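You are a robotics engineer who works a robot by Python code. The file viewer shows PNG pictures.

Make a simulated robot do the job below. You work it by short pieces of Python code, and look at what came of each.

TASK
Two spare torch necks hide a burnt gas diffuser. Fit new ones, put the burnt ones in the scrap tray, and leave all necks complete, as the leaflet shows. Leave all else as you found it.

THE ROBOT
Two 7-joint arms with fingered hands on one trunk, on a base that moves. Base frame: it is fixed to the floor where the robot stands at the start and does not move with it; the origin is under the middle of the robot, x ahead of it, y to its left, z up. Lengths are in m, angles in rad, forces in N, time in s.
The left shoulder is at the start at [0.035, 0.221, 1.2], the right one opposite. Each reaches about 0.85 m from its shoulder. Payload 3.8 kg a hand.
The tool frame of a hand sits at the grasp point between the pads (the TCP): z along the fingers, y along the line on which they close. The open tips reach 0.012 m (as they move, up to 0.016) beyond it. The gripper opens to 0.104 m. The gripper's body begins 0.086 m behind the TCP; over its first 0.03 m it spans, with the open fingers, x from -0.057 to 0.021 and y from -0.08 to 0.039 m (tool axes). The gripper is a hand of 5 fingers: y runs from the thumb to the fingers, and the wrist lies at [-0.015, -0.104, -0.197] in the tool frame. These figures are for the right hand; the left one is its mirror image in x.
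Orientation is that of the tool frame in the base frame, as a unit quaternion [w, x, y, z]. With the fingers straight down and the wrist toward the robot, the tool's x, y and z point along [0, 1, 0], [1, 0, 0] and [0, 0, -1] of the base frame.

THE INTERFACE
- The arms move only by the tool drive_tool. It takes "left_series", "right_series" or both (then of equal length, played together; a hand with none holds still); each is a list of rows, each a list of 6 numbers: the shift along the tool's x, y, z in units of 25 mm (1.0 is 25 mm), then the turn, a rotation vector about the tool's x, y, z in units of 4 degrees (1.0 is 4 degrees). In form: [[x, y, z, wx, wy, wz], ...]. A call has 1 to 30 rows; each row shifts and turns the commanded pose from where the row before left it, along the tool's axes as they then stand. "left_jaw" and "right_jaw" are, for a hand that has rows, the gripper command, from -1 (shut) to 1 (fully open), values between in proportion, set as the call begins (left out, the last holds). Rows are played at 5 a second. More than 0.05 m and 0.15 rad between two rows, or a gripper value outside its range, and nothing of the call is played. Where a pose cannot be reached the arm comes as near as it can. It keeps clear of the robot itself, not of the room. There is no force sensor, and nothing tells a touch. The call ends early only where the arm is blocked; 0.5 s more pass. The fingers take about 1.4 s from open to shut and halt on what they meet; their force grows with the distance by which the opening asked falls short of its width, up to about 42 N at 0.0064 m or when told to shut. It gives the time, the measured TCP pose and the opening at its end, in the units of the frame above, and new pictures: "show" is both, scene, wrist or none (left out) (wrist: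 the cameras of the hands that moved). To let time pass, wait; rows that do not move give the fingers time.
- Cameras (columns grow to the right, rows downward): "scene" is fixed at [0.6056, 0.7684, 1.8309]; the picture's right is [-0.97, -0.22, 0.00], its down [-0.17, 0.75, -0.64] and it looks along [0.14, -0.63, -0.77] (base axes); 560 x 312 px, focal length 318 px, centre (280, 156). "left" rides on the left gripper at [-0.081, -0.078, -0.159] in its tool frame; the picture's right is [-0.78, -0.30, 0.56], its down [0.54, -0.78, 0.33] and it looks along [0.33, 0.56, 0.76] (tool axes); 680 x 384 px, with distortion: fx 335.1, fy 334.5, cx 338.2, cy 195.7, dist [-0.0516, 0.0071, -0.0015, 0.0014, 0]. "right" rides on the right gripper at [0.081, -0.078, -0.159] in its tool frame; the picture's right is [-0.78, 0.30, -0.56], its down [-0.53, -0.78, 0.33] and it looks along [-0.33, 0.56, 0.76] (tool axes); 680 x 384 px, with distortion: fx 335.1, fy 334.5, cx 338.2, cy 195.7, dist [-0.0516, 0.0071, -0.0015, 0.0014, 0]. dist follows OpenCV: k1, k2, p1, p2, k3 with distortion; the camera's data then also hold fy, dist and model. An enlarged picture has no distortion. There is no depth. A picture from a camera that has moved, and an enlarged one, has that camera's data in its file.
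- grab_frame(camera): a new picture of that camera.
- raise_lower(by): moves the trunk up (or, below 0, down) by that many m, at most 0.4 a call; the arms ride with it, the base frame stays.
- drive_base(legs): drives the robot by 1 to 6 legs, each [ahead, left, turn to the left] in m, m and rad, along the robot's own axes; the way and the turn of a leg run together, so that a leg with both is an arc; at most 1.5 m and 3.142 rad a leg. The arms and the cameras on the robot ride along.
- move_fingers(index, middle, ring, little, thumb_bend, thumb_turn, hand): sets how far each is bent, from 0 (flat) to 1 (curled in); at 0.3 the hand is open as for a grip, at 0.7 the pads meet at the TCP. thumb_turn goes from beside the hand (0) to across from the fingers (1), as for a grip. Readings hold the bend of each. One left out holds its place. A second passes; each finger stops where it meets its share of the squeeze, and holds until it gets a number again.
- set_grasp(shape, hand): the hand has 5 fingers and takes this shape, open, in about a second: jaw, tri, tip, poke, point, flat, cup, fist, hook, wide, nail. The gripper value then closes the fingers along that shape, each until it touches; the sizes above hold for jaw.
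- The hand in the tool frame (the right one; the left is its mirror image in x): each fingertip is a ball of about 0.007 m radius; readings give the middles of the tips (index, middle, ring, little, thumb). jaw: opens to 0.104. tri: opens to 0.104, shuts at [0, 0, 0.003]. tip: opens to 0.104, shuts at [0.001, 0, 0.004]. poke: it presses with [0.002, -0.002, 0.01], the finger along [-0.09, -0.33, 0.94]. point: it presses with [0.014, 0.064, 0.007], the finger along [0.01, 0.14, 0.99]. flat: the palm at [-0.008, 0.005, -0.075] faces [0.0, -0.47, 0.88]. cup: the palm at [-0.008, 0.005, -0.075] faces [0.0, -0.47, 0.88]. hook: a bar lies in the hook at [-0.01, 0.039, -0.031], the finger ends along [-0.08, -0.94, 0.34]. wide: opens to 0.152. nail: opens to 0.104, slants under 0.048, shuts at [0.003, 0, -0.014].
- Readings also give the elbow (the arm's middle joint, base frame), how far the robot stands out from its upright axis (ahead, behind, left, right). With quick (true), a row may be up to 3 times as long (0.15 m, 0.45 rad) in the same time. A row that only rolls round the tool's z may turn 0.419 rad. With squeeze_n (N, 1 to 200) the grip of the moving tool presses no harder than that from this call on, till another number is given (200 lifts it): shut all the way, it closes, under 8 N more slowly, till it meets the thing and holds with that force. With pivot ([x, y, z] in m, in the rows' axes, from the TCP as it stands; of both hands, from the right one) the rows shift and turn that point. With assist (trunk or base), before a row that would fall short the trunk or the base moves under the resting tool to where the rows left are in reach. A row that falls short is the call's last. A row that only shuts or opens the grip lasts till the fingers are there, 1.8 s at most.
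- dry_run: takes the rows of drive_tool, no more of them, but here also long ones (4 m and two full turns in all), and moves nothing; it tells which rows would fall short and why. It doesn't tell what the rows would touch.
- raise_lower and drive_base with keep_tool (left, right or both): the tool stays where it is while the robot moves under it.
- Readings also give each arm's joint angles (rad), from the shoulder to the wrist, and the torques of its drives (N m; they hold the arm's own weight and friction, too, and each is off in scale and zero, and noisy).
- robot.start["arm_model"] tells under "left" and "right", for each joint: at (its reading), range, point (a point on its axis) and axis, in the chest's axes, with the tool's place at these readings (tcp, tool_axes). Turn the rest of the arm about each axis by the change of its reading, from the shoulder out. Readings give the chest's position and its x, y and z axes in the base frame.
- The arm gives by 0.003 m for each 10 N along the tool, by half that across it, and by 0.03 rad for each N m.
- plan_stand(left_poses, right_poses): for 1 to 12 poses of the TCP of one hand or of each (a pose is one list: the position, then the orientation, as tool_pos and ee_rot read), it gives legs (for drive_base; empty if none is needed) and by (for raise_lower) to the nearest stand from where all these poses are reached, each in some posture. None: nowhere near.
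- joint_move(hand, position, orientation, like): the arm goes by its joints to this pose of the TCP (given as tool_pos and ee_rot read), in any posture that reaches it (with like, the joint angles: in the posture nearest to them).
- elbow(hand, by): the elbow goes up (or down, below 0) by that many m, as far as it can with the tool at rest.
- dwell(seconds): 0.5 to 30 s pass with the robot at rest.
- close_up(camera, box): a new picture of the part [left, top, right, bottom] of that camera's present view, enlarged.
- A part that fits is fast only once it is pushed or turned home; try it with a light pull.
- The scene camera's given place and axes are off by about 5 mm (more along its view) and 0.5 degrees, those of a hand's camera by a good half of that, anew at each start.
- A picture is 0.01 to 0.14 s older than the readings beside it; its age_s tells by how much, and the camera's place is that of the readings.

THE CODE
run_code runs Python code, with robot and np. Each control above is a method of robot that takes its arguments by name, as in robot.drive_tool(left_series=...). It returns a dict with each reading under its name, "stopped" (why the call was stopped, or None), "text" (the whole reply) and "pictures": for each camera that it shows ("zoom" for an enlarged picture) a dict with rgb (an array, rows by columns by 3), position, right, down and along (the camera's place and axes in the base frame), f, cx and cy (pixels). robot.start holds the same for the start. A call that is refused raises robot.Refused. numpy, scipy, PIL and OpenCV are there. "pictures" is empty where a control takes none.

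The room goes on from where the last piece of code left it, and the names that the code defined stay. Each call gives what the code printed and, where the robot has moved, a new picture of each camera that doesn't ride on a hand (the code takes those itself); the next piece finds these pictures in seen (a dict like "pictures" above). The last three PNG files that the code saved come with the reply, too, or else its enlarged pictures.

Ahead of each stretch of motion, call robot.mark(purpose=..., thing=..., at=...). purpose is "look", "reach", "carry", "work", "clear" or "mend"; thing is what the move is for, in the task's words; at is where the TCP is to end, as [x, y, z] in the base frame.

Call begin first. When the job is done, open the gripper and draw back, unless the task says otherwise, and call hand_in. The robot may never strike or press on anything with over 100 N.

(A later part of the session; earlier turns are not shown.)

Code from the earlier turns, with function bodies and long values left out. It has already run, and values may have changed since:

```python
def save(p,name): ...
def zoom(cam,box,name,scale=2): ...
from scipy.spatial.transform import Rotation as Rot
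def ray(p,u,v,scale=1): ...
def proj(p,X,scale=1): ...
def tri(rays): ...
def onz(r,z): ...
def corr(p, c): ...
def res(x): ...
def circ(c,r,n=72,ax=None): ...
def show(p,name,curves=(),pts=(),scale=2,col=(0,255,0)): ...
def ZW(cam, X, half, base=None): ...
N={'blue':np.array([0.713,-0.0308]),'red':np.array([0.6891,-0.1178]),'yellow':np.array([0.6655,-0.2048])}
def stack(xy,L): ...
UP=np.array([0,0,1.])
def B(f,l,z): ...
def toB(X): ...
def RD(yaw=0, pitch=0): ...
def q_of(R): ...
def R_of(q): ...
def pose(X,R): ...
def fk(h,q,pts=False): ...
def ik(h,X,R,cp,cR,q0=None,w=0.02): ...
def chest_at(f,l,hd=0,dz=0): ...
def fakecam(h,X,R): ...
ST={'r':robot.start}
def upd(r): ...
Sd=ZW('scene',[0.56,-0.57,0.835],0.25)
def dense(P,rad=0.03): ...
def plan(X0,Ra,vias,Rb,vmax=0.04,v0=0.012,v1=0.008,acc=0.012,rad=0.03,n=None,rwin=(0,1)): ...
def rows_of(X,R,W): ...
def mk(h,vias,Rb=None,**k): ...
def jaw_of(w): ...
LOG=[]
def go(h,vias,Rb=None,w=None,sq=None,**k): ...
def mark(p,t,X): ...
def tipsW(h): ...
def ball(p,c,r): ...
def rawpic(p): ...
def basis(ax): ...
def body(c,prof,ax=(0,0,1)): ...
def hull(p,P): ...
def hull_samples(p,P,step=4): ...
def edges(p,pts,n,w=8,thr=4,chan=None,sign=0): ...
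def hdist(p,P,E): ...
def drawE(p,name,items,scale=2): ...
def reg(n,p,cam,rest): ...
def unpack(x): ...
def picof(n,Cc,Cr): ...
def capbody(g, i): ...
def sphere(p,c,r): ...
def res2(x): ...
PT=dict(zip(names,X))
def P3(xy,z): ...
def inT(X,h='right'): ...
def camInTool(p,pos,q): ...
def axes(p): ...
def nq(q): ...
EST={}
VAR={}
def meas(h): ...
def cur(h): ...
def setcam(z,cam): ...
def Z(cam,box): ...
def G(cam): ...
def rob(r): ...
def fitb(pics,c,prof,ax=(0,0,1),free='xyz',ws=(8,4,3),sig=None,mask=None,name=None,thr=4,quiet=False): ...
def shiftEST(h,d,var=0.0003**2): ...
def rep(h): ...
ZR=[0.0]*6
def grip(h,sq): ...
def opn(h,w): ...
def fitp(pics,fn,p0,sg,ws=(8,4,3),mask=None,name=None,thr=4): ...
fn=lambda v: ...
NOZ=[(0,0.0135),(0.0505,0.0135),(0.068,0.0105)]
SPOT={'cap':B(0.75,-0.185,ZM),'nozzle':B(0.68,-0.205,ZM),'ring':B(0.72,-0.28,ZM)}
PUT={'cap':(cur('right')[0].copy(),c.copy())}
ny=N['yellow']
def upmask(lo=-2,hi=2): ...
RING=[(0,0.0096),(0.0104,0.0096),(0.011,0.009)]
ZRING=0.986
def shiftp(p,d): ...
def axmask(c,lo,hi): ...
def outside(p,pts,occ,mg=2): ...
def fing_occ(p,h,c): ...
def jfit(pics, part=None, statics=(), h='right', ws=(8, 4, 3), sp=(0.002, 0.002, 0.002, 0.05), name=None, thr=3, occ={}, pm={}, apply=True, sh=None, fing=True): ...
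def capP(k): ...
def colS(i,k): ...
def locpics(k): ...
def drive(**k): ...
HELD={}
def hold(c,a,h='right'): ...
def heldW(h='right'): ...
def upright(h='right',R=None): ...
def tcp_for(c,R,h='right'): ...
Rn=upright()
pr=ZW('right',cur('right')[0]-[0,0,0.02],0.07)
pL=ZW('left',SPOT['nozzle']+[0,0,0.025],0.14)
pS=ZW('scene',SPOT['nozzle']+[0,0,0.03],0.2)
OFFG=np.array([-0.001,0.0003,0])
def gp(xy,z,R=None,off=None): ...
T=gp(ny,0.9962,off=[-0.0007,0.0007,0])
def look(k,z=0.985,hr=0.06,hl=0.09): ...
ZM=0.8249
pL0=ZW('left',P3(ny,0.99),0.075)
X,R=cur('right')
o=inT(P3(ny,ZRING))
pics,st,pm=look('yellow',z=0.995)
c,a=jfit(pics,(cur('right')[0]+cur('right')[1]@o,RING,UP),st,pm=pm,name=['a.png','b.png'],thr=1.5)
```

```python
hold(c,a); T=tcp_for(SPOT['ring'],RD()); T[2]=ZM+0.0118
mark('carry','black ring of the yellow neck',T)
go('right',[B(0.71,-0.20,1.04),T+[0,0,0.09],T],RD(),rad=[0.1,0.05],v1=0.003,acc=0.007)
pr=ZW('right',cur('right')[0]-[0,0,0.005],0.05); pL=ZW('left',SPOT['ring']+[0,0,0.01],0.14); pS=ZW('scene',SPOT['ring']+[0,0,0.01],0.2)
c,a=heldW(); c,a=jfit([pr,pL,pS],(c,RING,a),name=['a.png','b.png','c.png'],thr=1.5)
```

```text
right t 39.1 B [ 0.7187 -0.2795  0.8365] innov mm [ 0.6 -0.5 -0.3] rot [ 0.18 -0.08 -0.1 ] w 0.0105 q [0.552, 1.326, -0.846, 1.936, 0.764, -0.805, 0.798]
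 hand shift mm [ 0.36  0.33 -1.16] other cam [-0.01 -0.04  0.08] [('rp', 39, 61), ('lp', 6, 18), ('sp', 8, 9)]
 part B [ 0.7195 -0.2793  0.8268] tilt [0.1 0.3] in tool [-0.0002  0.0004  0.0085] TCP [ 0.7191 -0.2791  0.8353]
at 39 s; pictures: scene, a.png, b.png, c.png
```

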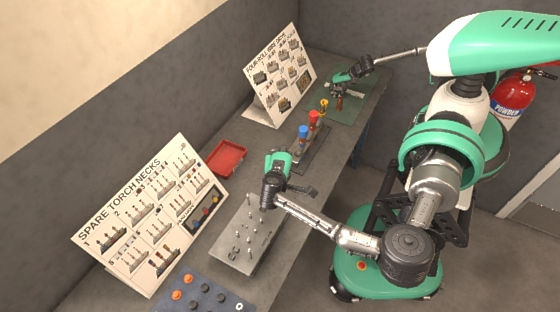

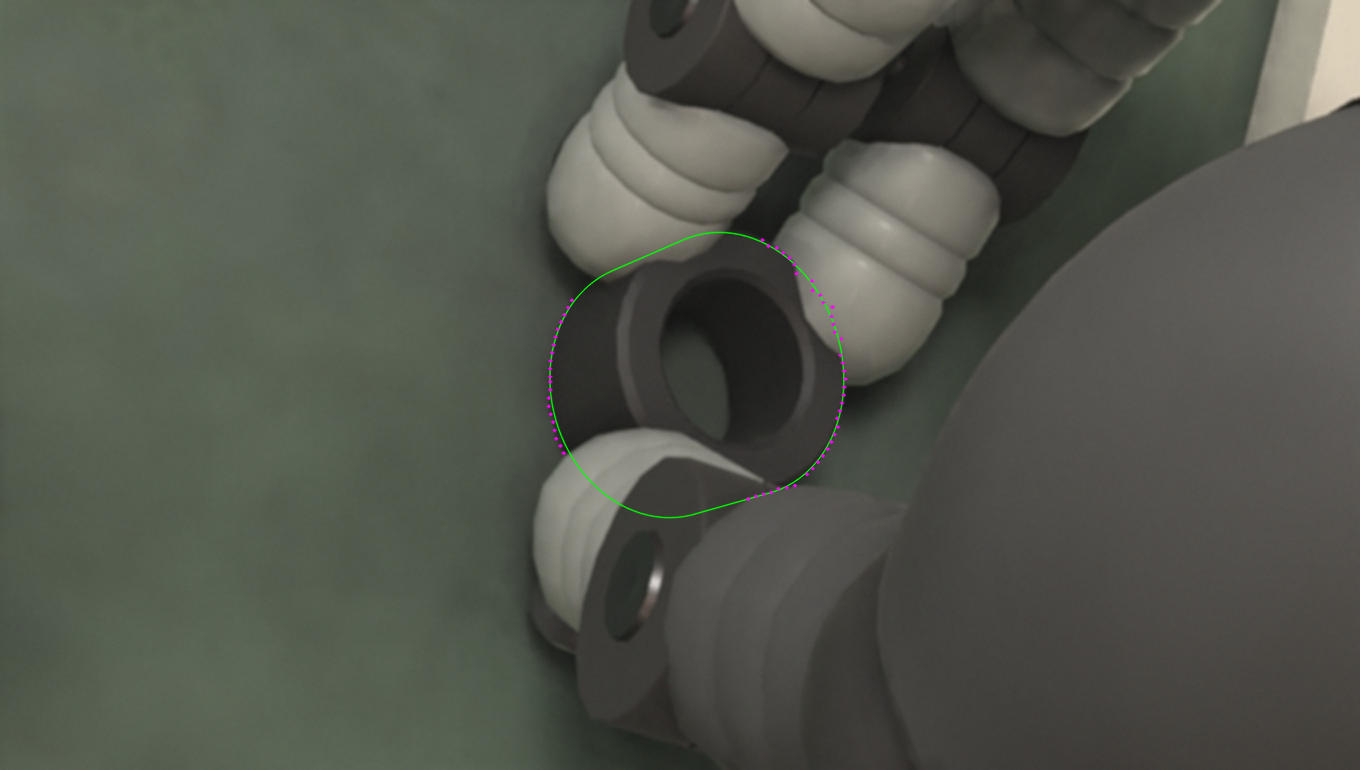

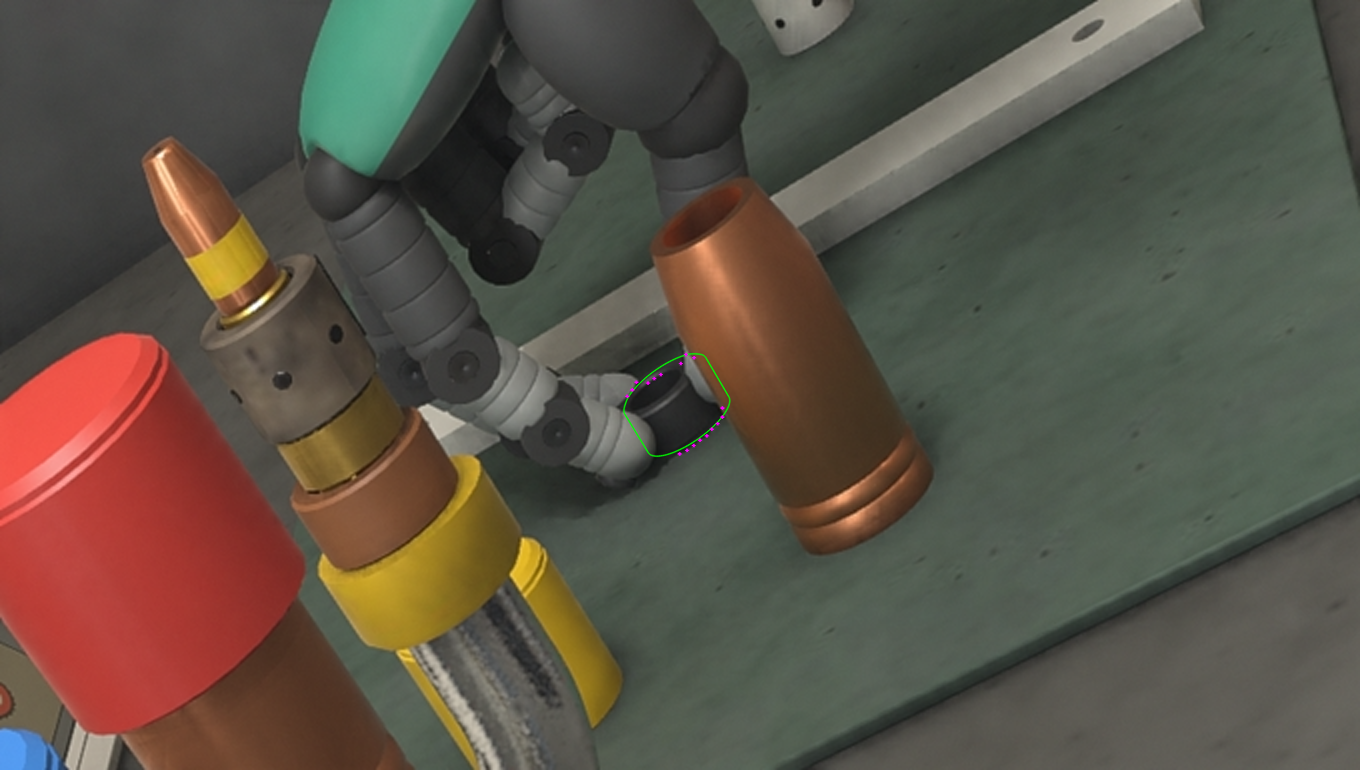

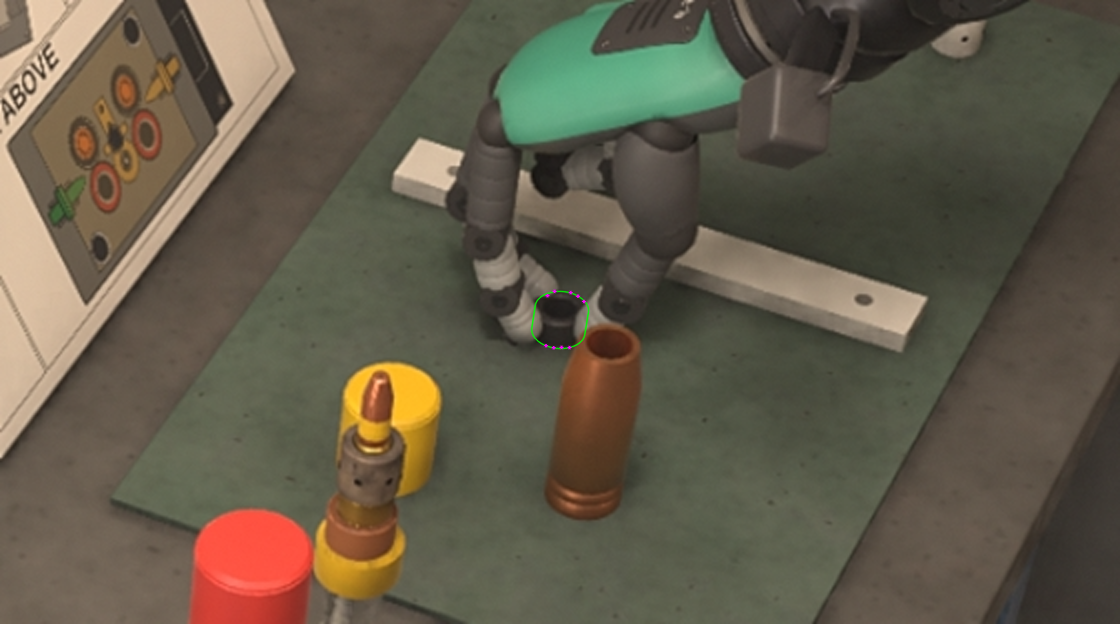

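```python
X,R=cur('right')
mark('clear','black ring of the yellow neck',X+[0,0,0.04])
opn('right',0.04)
pr=ZW('right',cur('right')[0]-[0,0,0.005],0.05); pL=ZW('left',SPOT['ring']+[0,0,0.01],0.14); pS=ZW('scene',SPOT['ring']+[0,0,0.01],0.2)
c,a=jfit([pr,pL,pS],(P3(c,ZM),RING,UP),sp=(0.002,0.002,0.0004,1e-5),name=['a.png'],thr=1.5); PUT['ring']=(cur('right')[0].copy(),c.copy())
pL=ZW('left',P3(ny,0.98),0.075)
def dprof(h,r): return [(0,r-0.0006),(0.0006,r),(h-0.0006,r),(h,r-0.0006)]
v=fitp([pL],lambda v: body([v[3],v[4],v[0]],dprof(v[1]-v[0],v[2])),[0.966,0.9855,0.0094,*ny],[0.001,0.001,0.0004,0.0002,0.0002],name=['b.png'],thr=1.5,ws=(4,3))
pL=ZW('left',PT['d1'],0.16); pS=ZW('scene',PT['d2'],0.25)
v=fitp([pL,Sd if False else setcam(rawpic(Sd),'scene')],lambda v: body([v[3],v[4],v[0]],dprof(v[1]-v[0],v[2])),[0.8245,0.8440,0.0094,*PT['d1'][:2]],[0.001,0.001,0.0004,0.001,0.001],name=['c.png'],ws=(4,3))
```

```text
right t 40.8 B [ 0.719  -0.2792  0.8357] innov mm [-0.2 -0.3  1.3] rot [ 0.16 -0.11 -0.09] w 0.04 q [0.552, 1.326, -0.846, 1.936, 0.763, -0.805, 0.799]
 hand shift mm [ 1.63 -0.19 -1.52] other cam [-0.12 -0.   -0.06] [('rp', 80, 113), ('lp', 11, 27), ('sp', 21, 24)]
 part B [ 0.7206 -0.279   0.8256] tilt [ 0. -0.] in tool [ 0.0004 -0.      0.0086] TCP [ 0.7207 -0.2794  0.8341]
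fitp [ 0.9664  0.9856  0.0096  0.6678 -0.2039] [(41, 71)]
fitp [ 0.8257  0.8435  0.0093  0.5463 -0.6195] [(40, 41), (6, 22)]
at 41 s; pictures: scene, a.png, b.png, c.png
```

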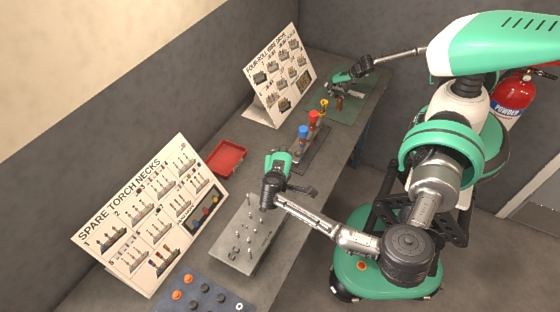

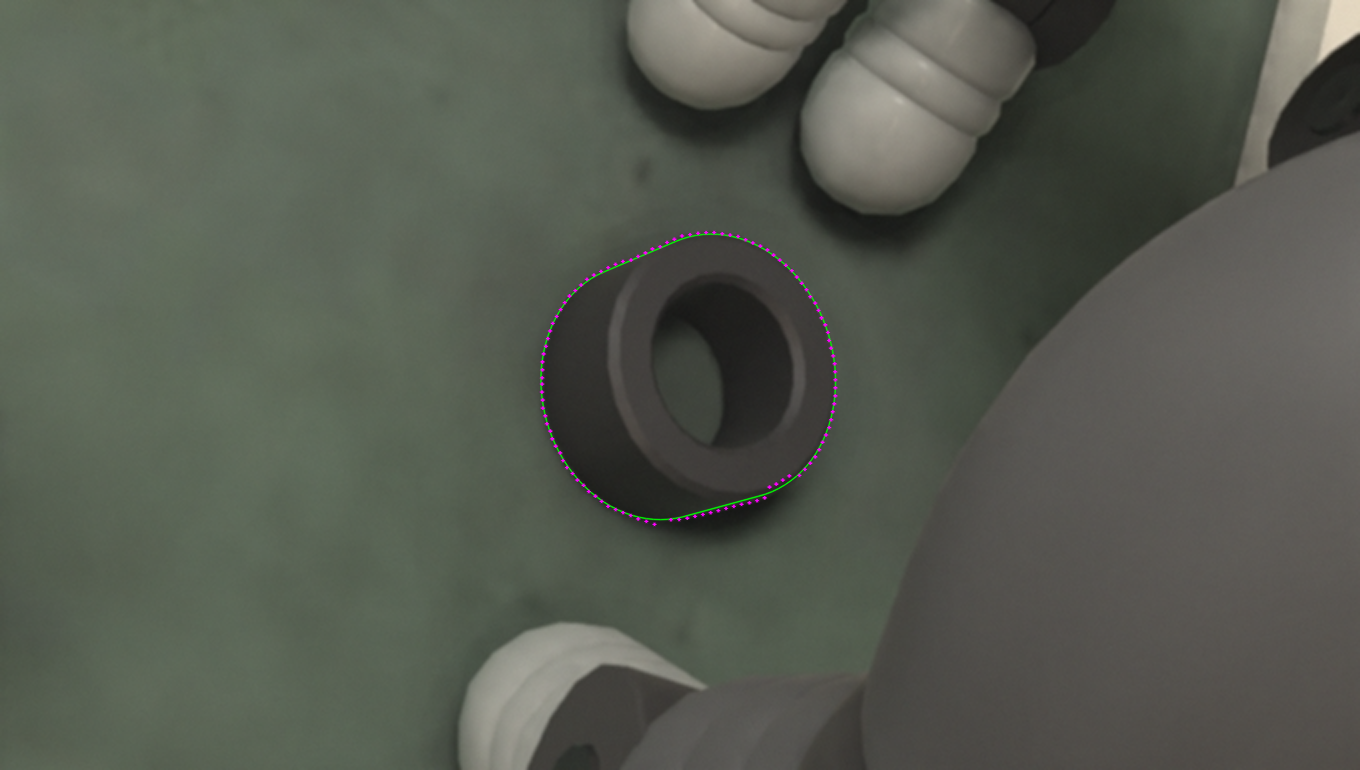

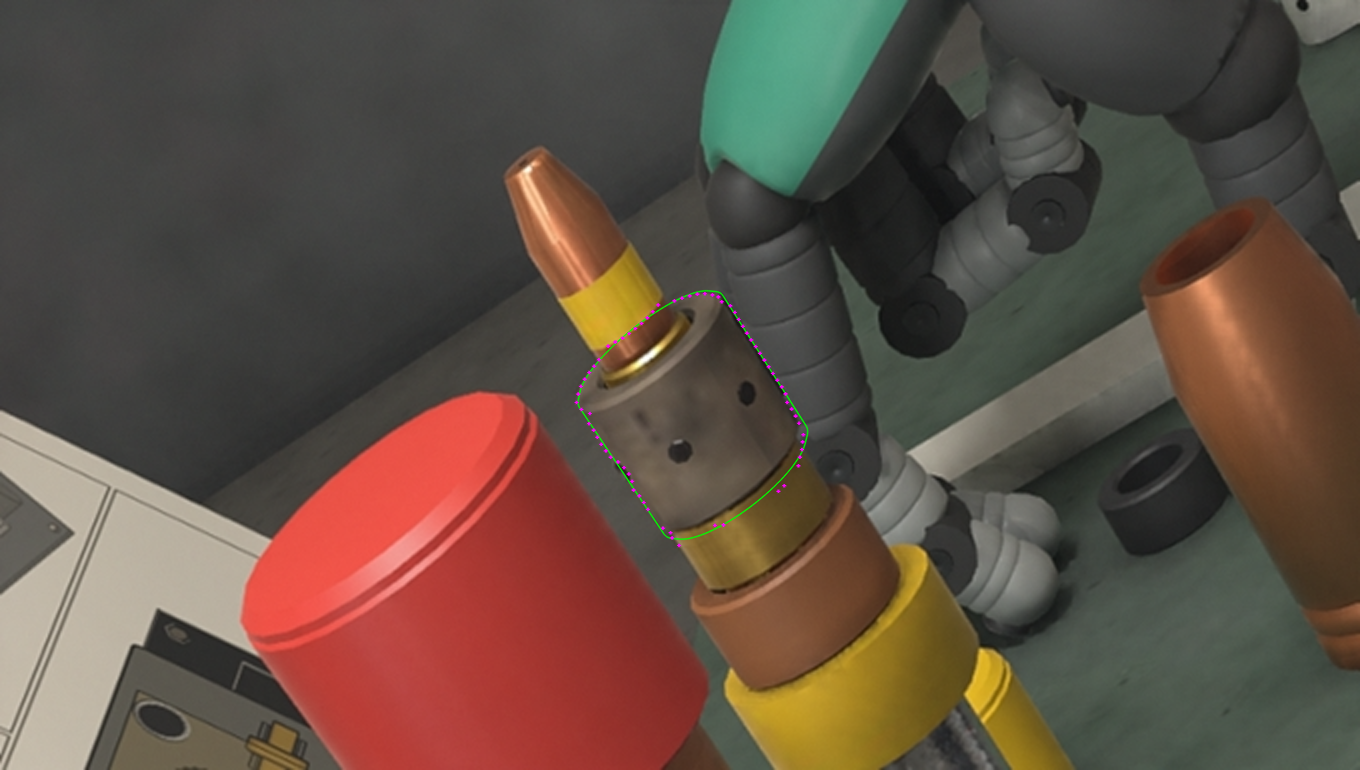

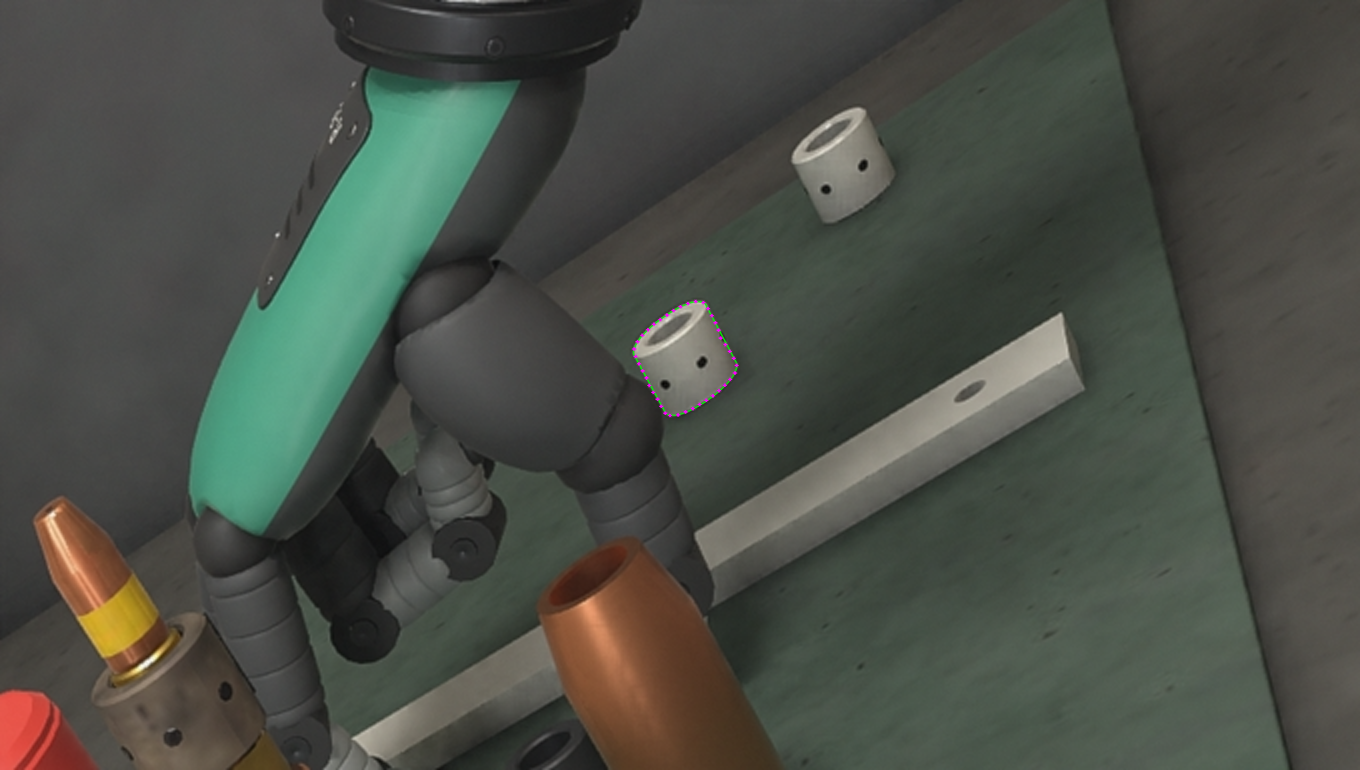

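```python
EST['right']=(B(0.7188,-0.2795,0.8363),EST['right'][1]); VAR['right']=0.0005**2
pr=ZW('right',cur('right')[0]-[0,0,0.005],0.05); pL=ZW('left',SPOT['ring']+[0,0,0.01],0.14); pS=ZW('scene',SPOT['ring']+[0,0,0.01],0.2)
v=fitp([pr],lambda v: body([v[0],v[1],ZM],dprof(v[2],v[3])),[*c[:2],0.011,0.0098],[0.002,0.002,0.001,0.0005],thr=1.5,ws=(8,4,3),name=['a.png']); print(toB(v[:2]),inT(P3(v,ZM)))
RING=dprof(v[2],v[3]); PUT['ring']=(cur('right')[0].copy(),P3(v,ZM))
DIF=dprof(0.018,0.0094); ZDIF=0.9675
D={'d1':np.array([0.5457,-0.6195]),'d2':np.array([0.4898,-0.6663])}
RLP=RD(-20,0)
TL=gp(ny,0.9815,RLP,off=[0.0005,0.001,0]); TR=gp(D['d1'],ZM+0.0152,off=[-0.0005,0.001,0])
XL,_=cur('left'); XR,_=cur('right')
vl=[B(0.67,0.27,1.075),B(0.695,0.03,1.075),P3(TL,1.045),P3(TL,1.03)]; vr=[XR+[0,0,0.05],P3(TR,0.89),TR]
rl=mk('left',vl,RLP,rad=[0.05,0.05,0.01],rwin=(0,0.85)); rr=mk('right',vr,RD(),rad=0.04,v1=0.005); print(len(rl),len(rr))
print(robot.dry_run(left_series=rl)['text']); print(robot.dry_run(right_series=rr)['text'])
```

```text
fitp [ 0.6207 -0.46    0.0111  0.0099] [(107, 110)]
[ 0.7199 -0.2803  0.    ] [-0.0008  0.0011  0.0114]
13 9
every row is in reach
left fingertips at the last pose, as now bent (base frame): [[0.708, -0.243, 1.027], [0.719, -0.229, 1.026], [0.729, -0.216, 1.03], [0.736, -0.202, 1.049], [0.616, -0.17, 1.028]]
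every row is in reach
right fingertips at the last pose, as now bent (base frame): [[0.574, -0.616, 0.836], [0.57, -0.633, 0.836], [0.533, -0.641, 0.896], [0.528, -0.652, 0.902], [0.518, -0.61, 0.837]]
at 41 s; pictures: scene, a.png
```

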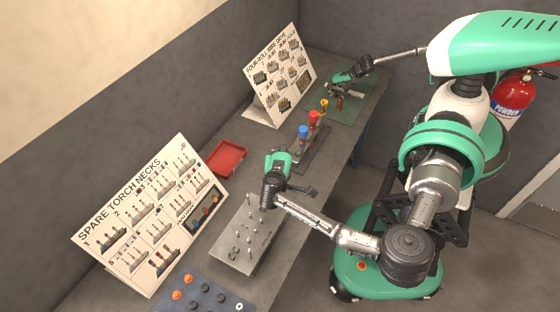

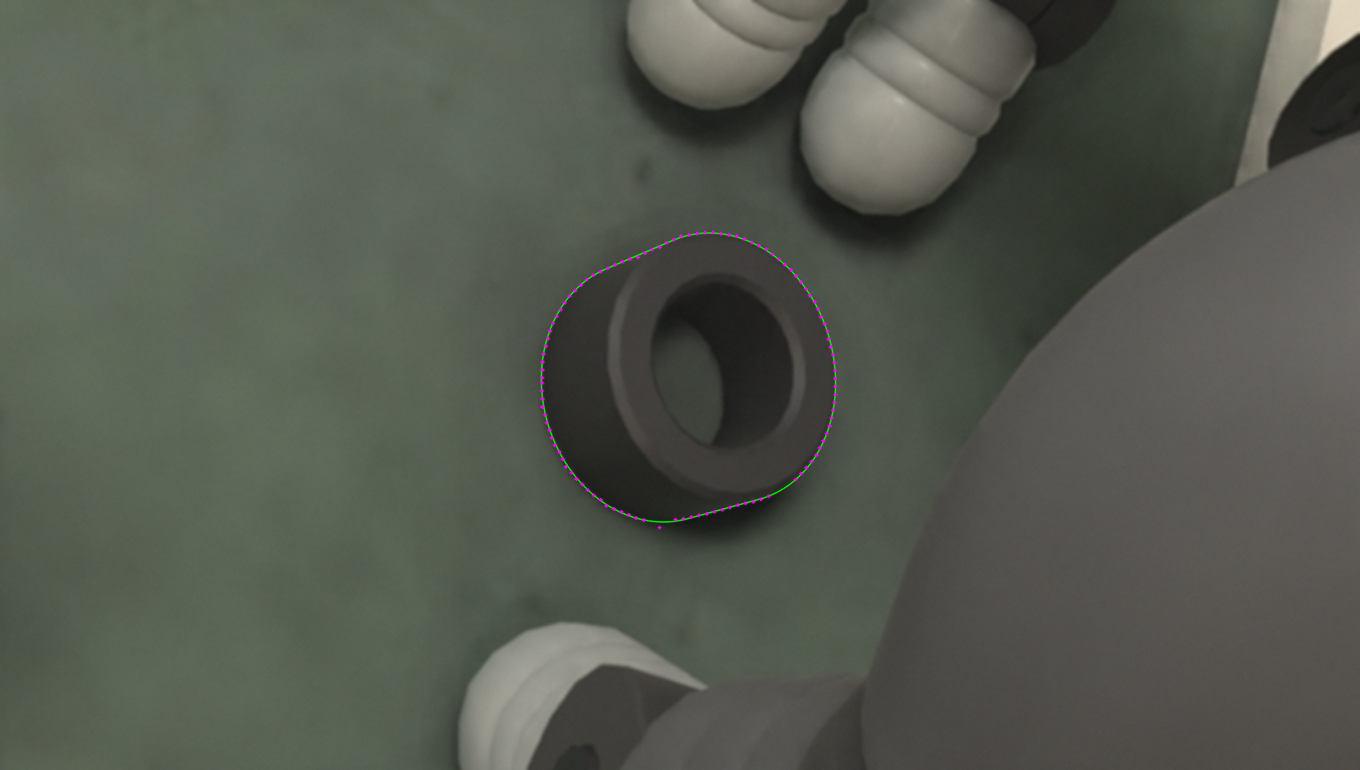

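```python
mark('reach','burnt diffuser of the yellow neck',TL)
r=upd(robot.set_grasp(shape='tri',hand='left'))
vl=[B(0.67,0.27,1.075),B(0.695,0.06,1.07),P3(TL,1.055),TL]
rl=mk('left',vl,RLP,rad=[0.05,0.05,0.03],rwin=(0,0.75),v1=0.005,acc=0.009); n=len(rl); print(n)
rr=mk('right',vr,RD(),rad=0.04,v1=0.005,acc=0.008); rr=rr+[ZR]*(n-len(rr))
r=drive(left_series=rl,right_series=rr,left_jaw=jaw_of(0.042),right_jaw=jaw_of(0.04))
pl=ZW('left',P3(ny,0.975),0.055); pS=ZW('scene',P3(ny,0.98),0.18)
jfit([pl],None,[colS(0,'yellow'),(0,body(P3(ny,ZDIF),DIF),None)],h='left',name=['a.png'],ws=(14,8,4,3),sh=0.0015); print('burnt in tool',inT(P3(ny,ZDIF),'left'),ST['r']['left_fingertips'])
pr=ZW('right',P3(D['d1'],ZM+0.01),0.05)
c,a,_=fitb([pr],P3(D['d1'],ZM),DIF,free='xy',name=['b.png'],ws=(14,8,4,3)); print('new in tool',inT(c)); cD=c
show(pS,'c.png')
```

```text
15
left t 45.2 B [ 0.6955 -0.0209  0.9803] innov mm [-2.   0.1 -1.8] rot [ 0.01 -0.   20.53] w 0.0426 q [1.169, 0.279, -1.182, 1.888, 0.613, -1.585, 0.979]
right t 45.2 B [ 0.6891 -0.4519  0.8406] innov mm [0.7 2.1 0.6] rot [-0.35  0.15 -0.11] w 0.04 q [0.468, 1.618, -0.894, 1.656, 1.492, -0.407, 0.12]
 hand shift mm [-1.74 -0.86  0.18] other cam [0. 0. 0.] [('ls', 76, 77), ('ls', 29, 90)]
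 TCP [ 0.6937 -0.0217  0.9805]
burnt in tool [0.0023 0.0036 0.013 ] [[-0.0099, 0.0279, 0.0041], [0.0084, 0.0272, 0.0039], [0.0247, -0.0064, -0.0549], [0.0366, -0.0098, -0.062], [-0.0002, -0.0291, 0.0022]]
fit c [ 0.5458 -0.6189  0.8249] B [ 0.6895 -0.4533  0.8249] tilt(f,l)deg [-0.  0.] dr -0.0 inl [(2, 2)]
new in tool [-0.0014  0.0003  0.0157]
at 45 s; pictures: scene, a.png, b.png, c.png
```

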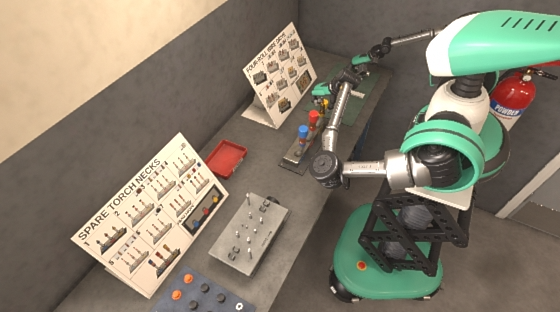

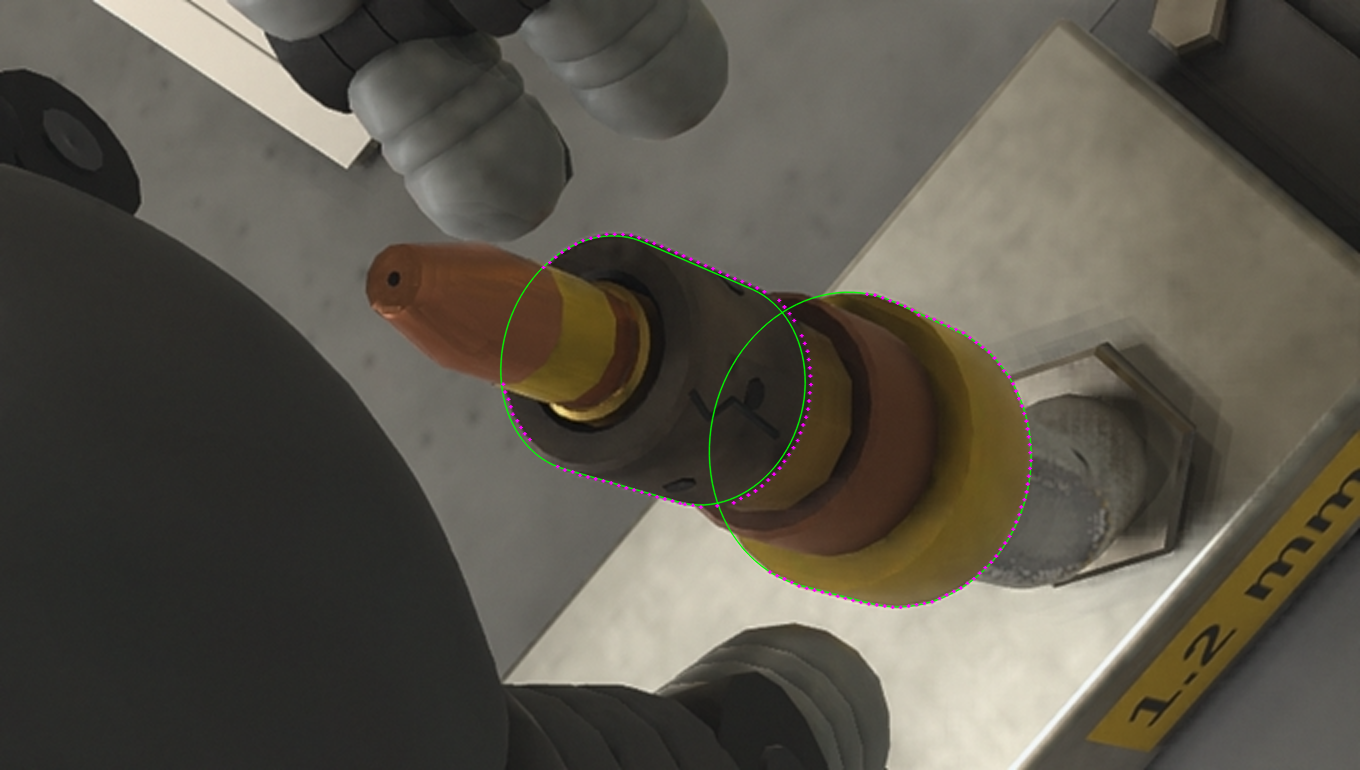

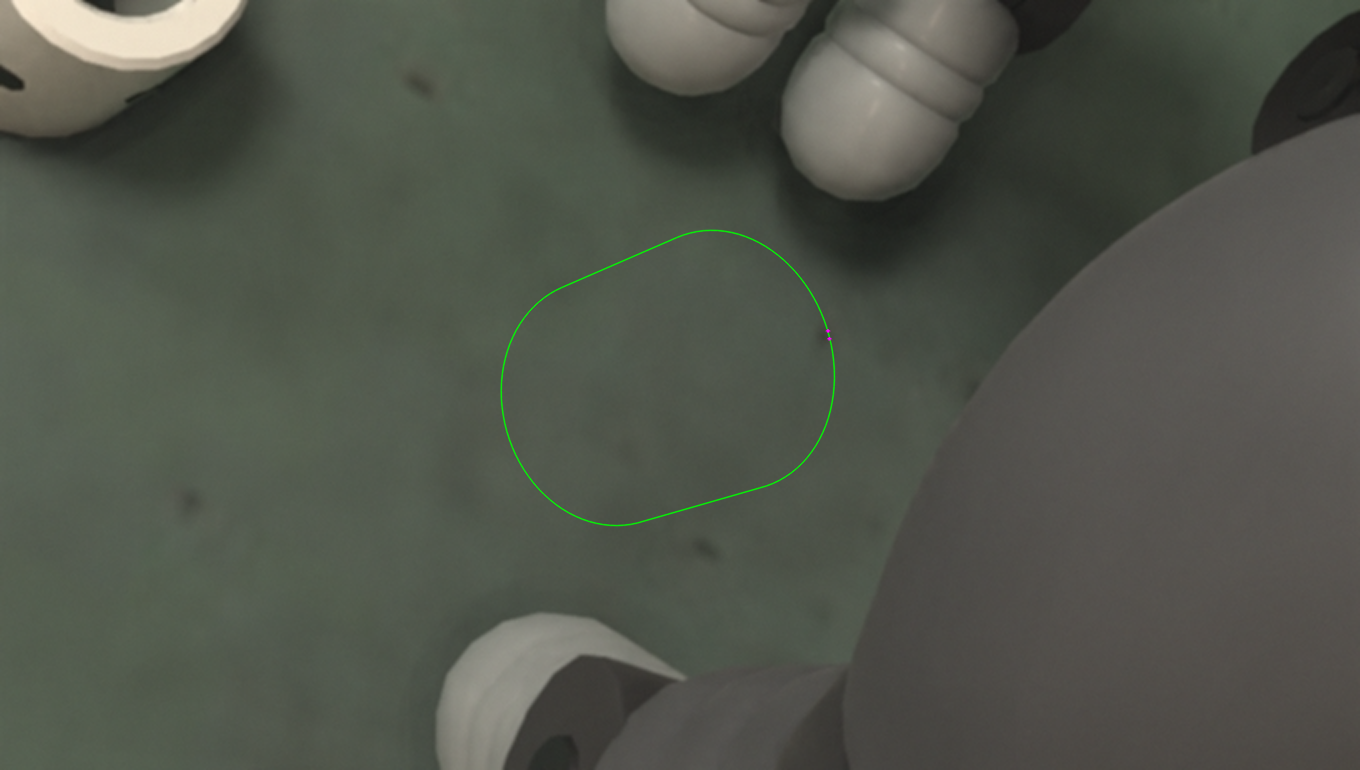

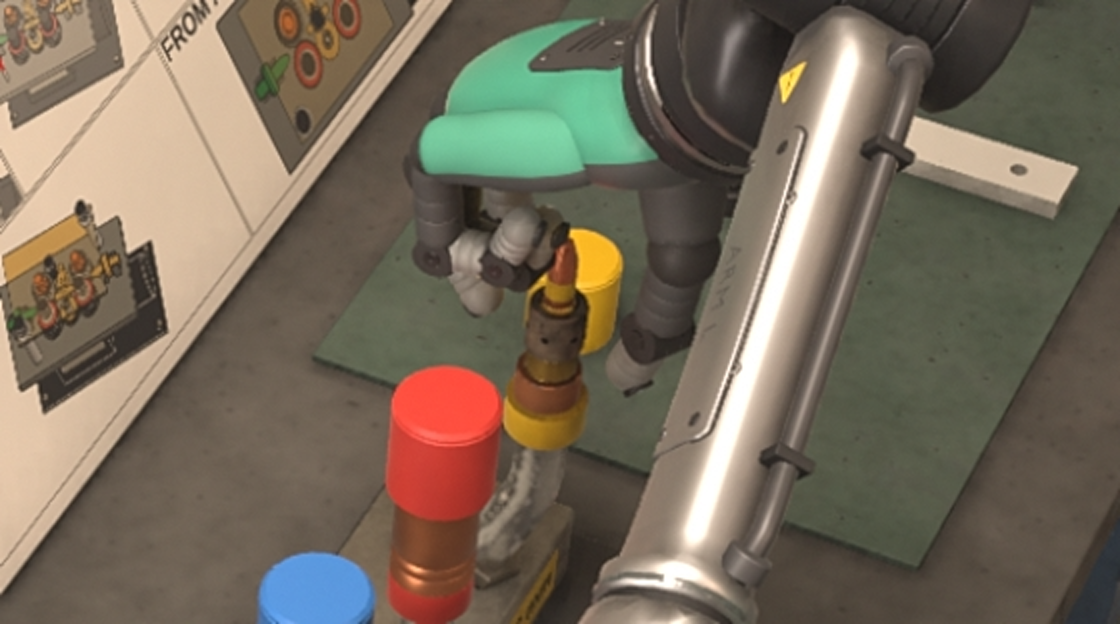

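```python
b=G('right'); show(b,'a.png',stack(D['d1'],[(ZM,0.0094),(ZM+0.018,0.0094)])+stack(D['d2'],[(ZM,0.0094),(ZM+0.018,0.0094)])+[circ(PT[k],0.003) for k in ('hole_far','hole_mid','hole_near')]+[circ(PUT['ring'][1],0.0099)])
pS=ZW('scene',P3(D['d1'],0.86),0.3); show(pS,'b.png',stack(D['d1'],[(ZM,0.0094),(ZM+0.018,0.0094)])+stack(D['d2'],[(ZM,0.0094),(ZM+0.018,0.0094)]))
b2=G('left'); show(b2,'c.png',stack(D['d1'],[(ZM,0.0094),(ZM+0.018,0.0094)]))
print(ST['r']['text'])
```

```text
time: 45.2
left_tool_pos: [0.6641, -0.2029, 0.9799]
left_ee_rot: [0.0, 0.89, 0.456, 0.0]
left_width: 0.0426
left_shape: tri
left_bend: [0.54, 0.54, 0.95, 0.96, 0.53, 1.0]
left_fingertips: [[-0.0099, 0.0279, 0.0041], [0.0084, 0.0272, 0.0039], [0.0247, -0.0064, -0.0549], [0.0366, -0.0098, -0.062], [-0.0002, -0.0291, 0.0022]]
left_joint angles: [1.169, 0.279, -1.182, 1.888, 0.613, -1.585, 0.979]
left_joint torques: [12.65, -0.29, 6.99, 2.53, -0.78, 0.4, -0.07]
left_elbow: [0.6005, 0.1862, 1.0724]
right_tool_pos: [0.5454, -0.6172, 0.8406]
right_ee_rot: [0.002, 0.794, 0.607, 0.002]
right_width: 0.04
right_shape: tri
right_bend: [0.55, 0.55, 0.95, 0.96, 0.55, 1.0]
right_fingertips: [[0.0092, 0.0272, 0.0043], [-0.0086, 0.0267, 0.0039], [-0.0249, -0.0069, -0.056], [-0.036, -0.0086, -0.0624], [0.0005, -0.029, 0.0029]]
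right_joint angles: [0.468, 1.618, -0.894, 1.656, 1.492, -0.407, 0.12]
right_joint torques: [8.66, 9.1, 9.97, -0.68, 0.09, 0.86, -0.13]
right_elbow: [0.1685, -0.5145, 1.1986]
left joints allow a turn about the tool's z of: [2.967, -2.269]
right joints allow a turn about the tool's z of: [0.0, 0.0]
trunk travel left (down, up): [-0.275, 0.181]
robot x, y, heading: [0.2486, -0.0064, -0.269]
stands out: [0.52, 0.392, 0.336, 0.575]
chest position: [0.2428, -0.0051, 1.2033]
chest axes: [[0.9613, -0.2612, -0.0877], [0.2623, 0.965, 0.0002], [0.0846, -0.0232, 0.9961]]
at 45 s; pictures: a.png, b.png, c.png
```

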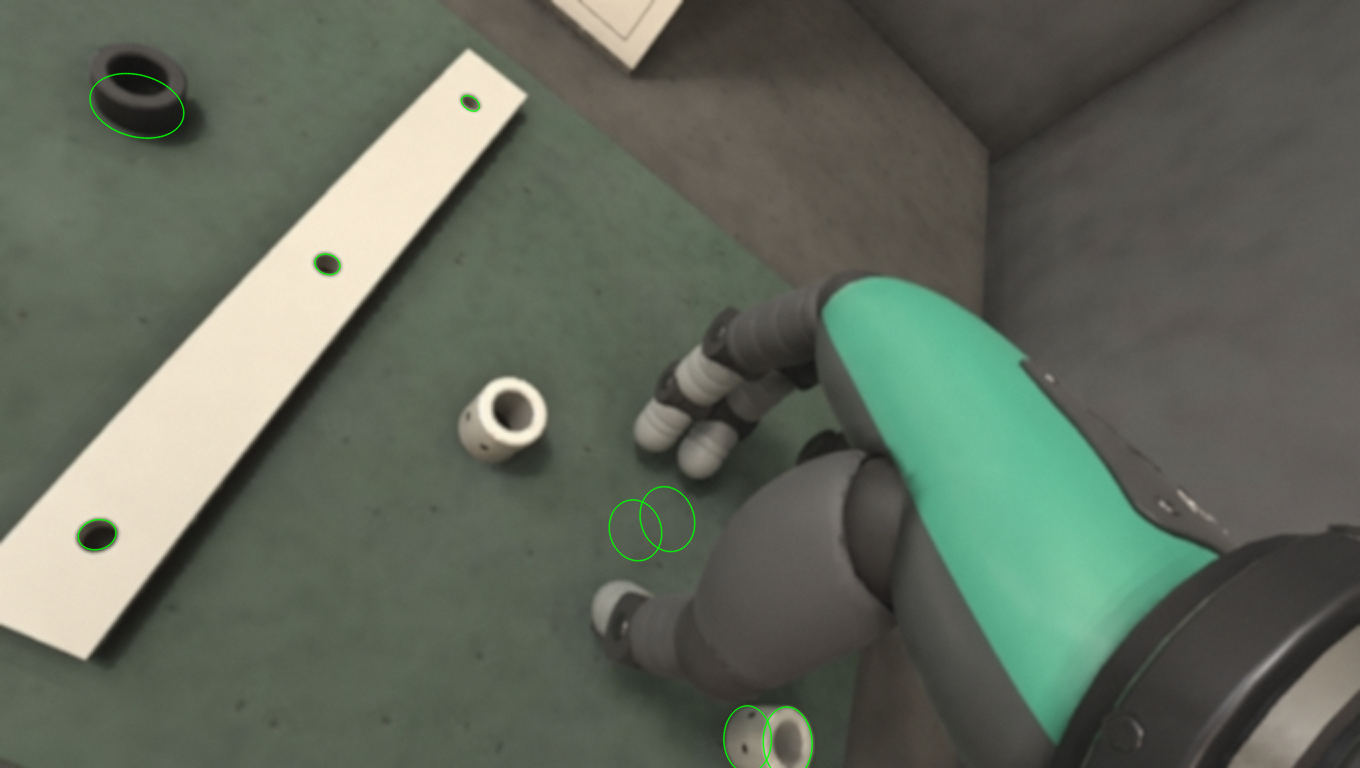

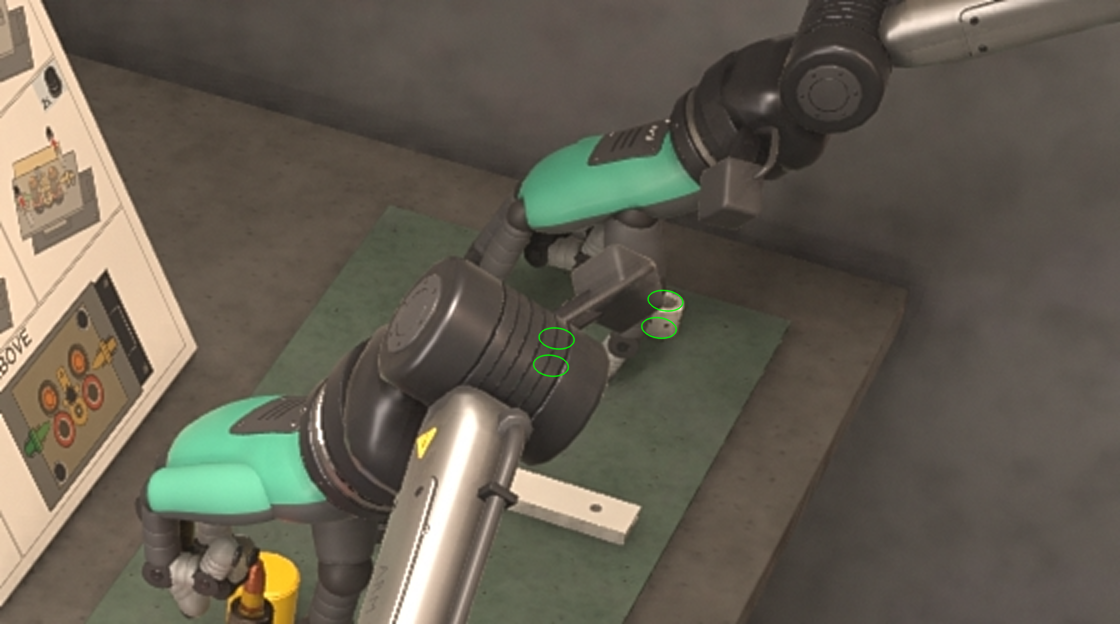

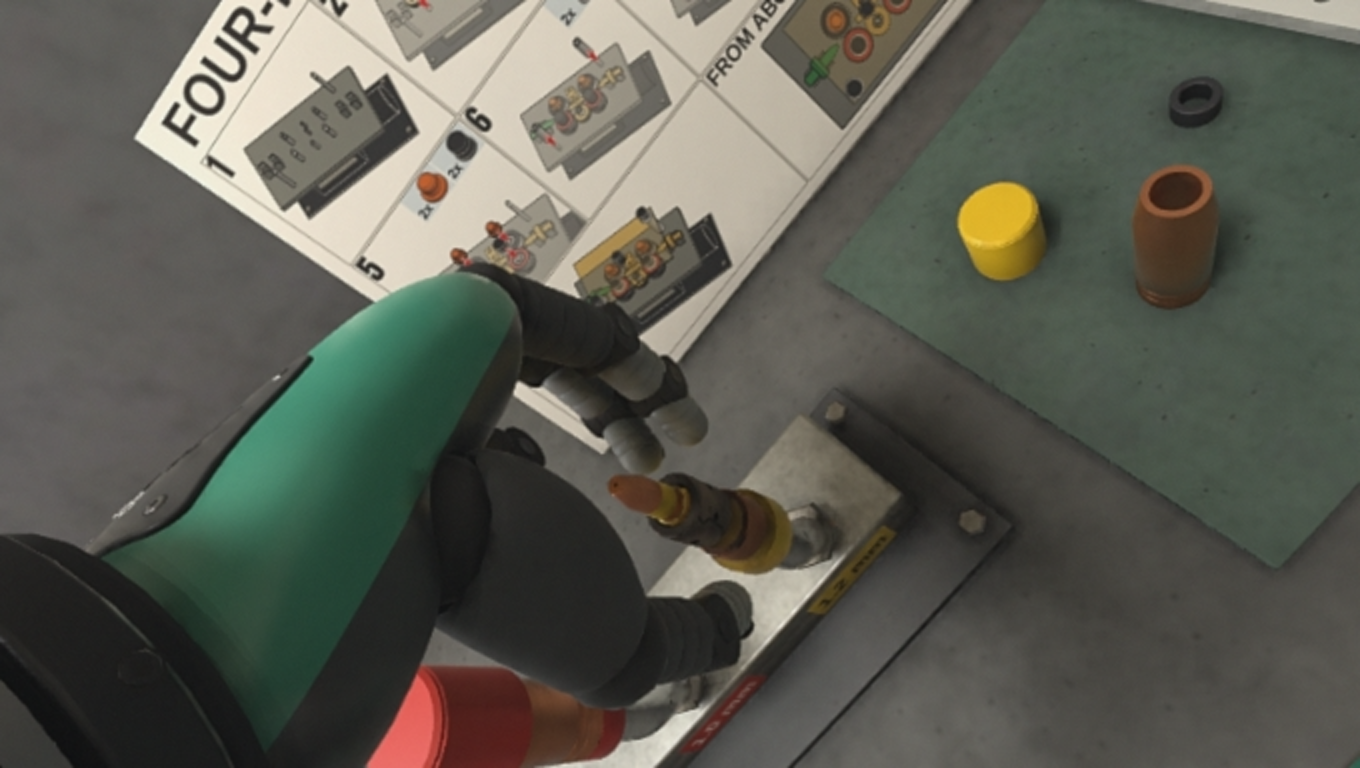

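```python
d1n=onz(ray(b,512,411,2),ZM+0.018); print(toB(d1n))
pr=ZW('right',d1n-[0,0,0.009],0.04)
c,a,_=fitb([pr],P3(d1n,ZM),DIF,free='xy',name=['a.png'],ws=(14,8,4,3)); d1n=c
def holez(p,uv,cxy,r=0.0094):
    o,d=ray(p,*uv,2); oc=o[:2]-np.array(cxy)[:2]; A=d[:2]@d[:2]; Bq=2*oc@d[:2]; Cq=oc@oc-r*r; t=(-Bq-np.sqrt(Bq*Bq-4*A*Cq))/(2*A); return o+t*d
p2=Z('right',[330,320,443,384]); c2,a,_=fitb([p2],P3(D['d2'],ZM),DIF,free='xy',name=['b.png'],ws=(14,8,4,3))
```

```text
[ 0.6929 -0.4001  0.8429]
fit c [ 0.5634 -0.569   0.8249] B [ 0.6934 -0.4006  0.8249] tilt(f,l)deg [0. 0.] dr 0.0 inl [(115, 149)]
fit c [ 0.4895 -0.6671  0.8249] B [ 0.6479 -0.5146  0.8249] tilt(f,l)deg [0. 0.] dr 0.0 inl [(100, 139)]
at 45 s; pictures: a.png, b.png
```

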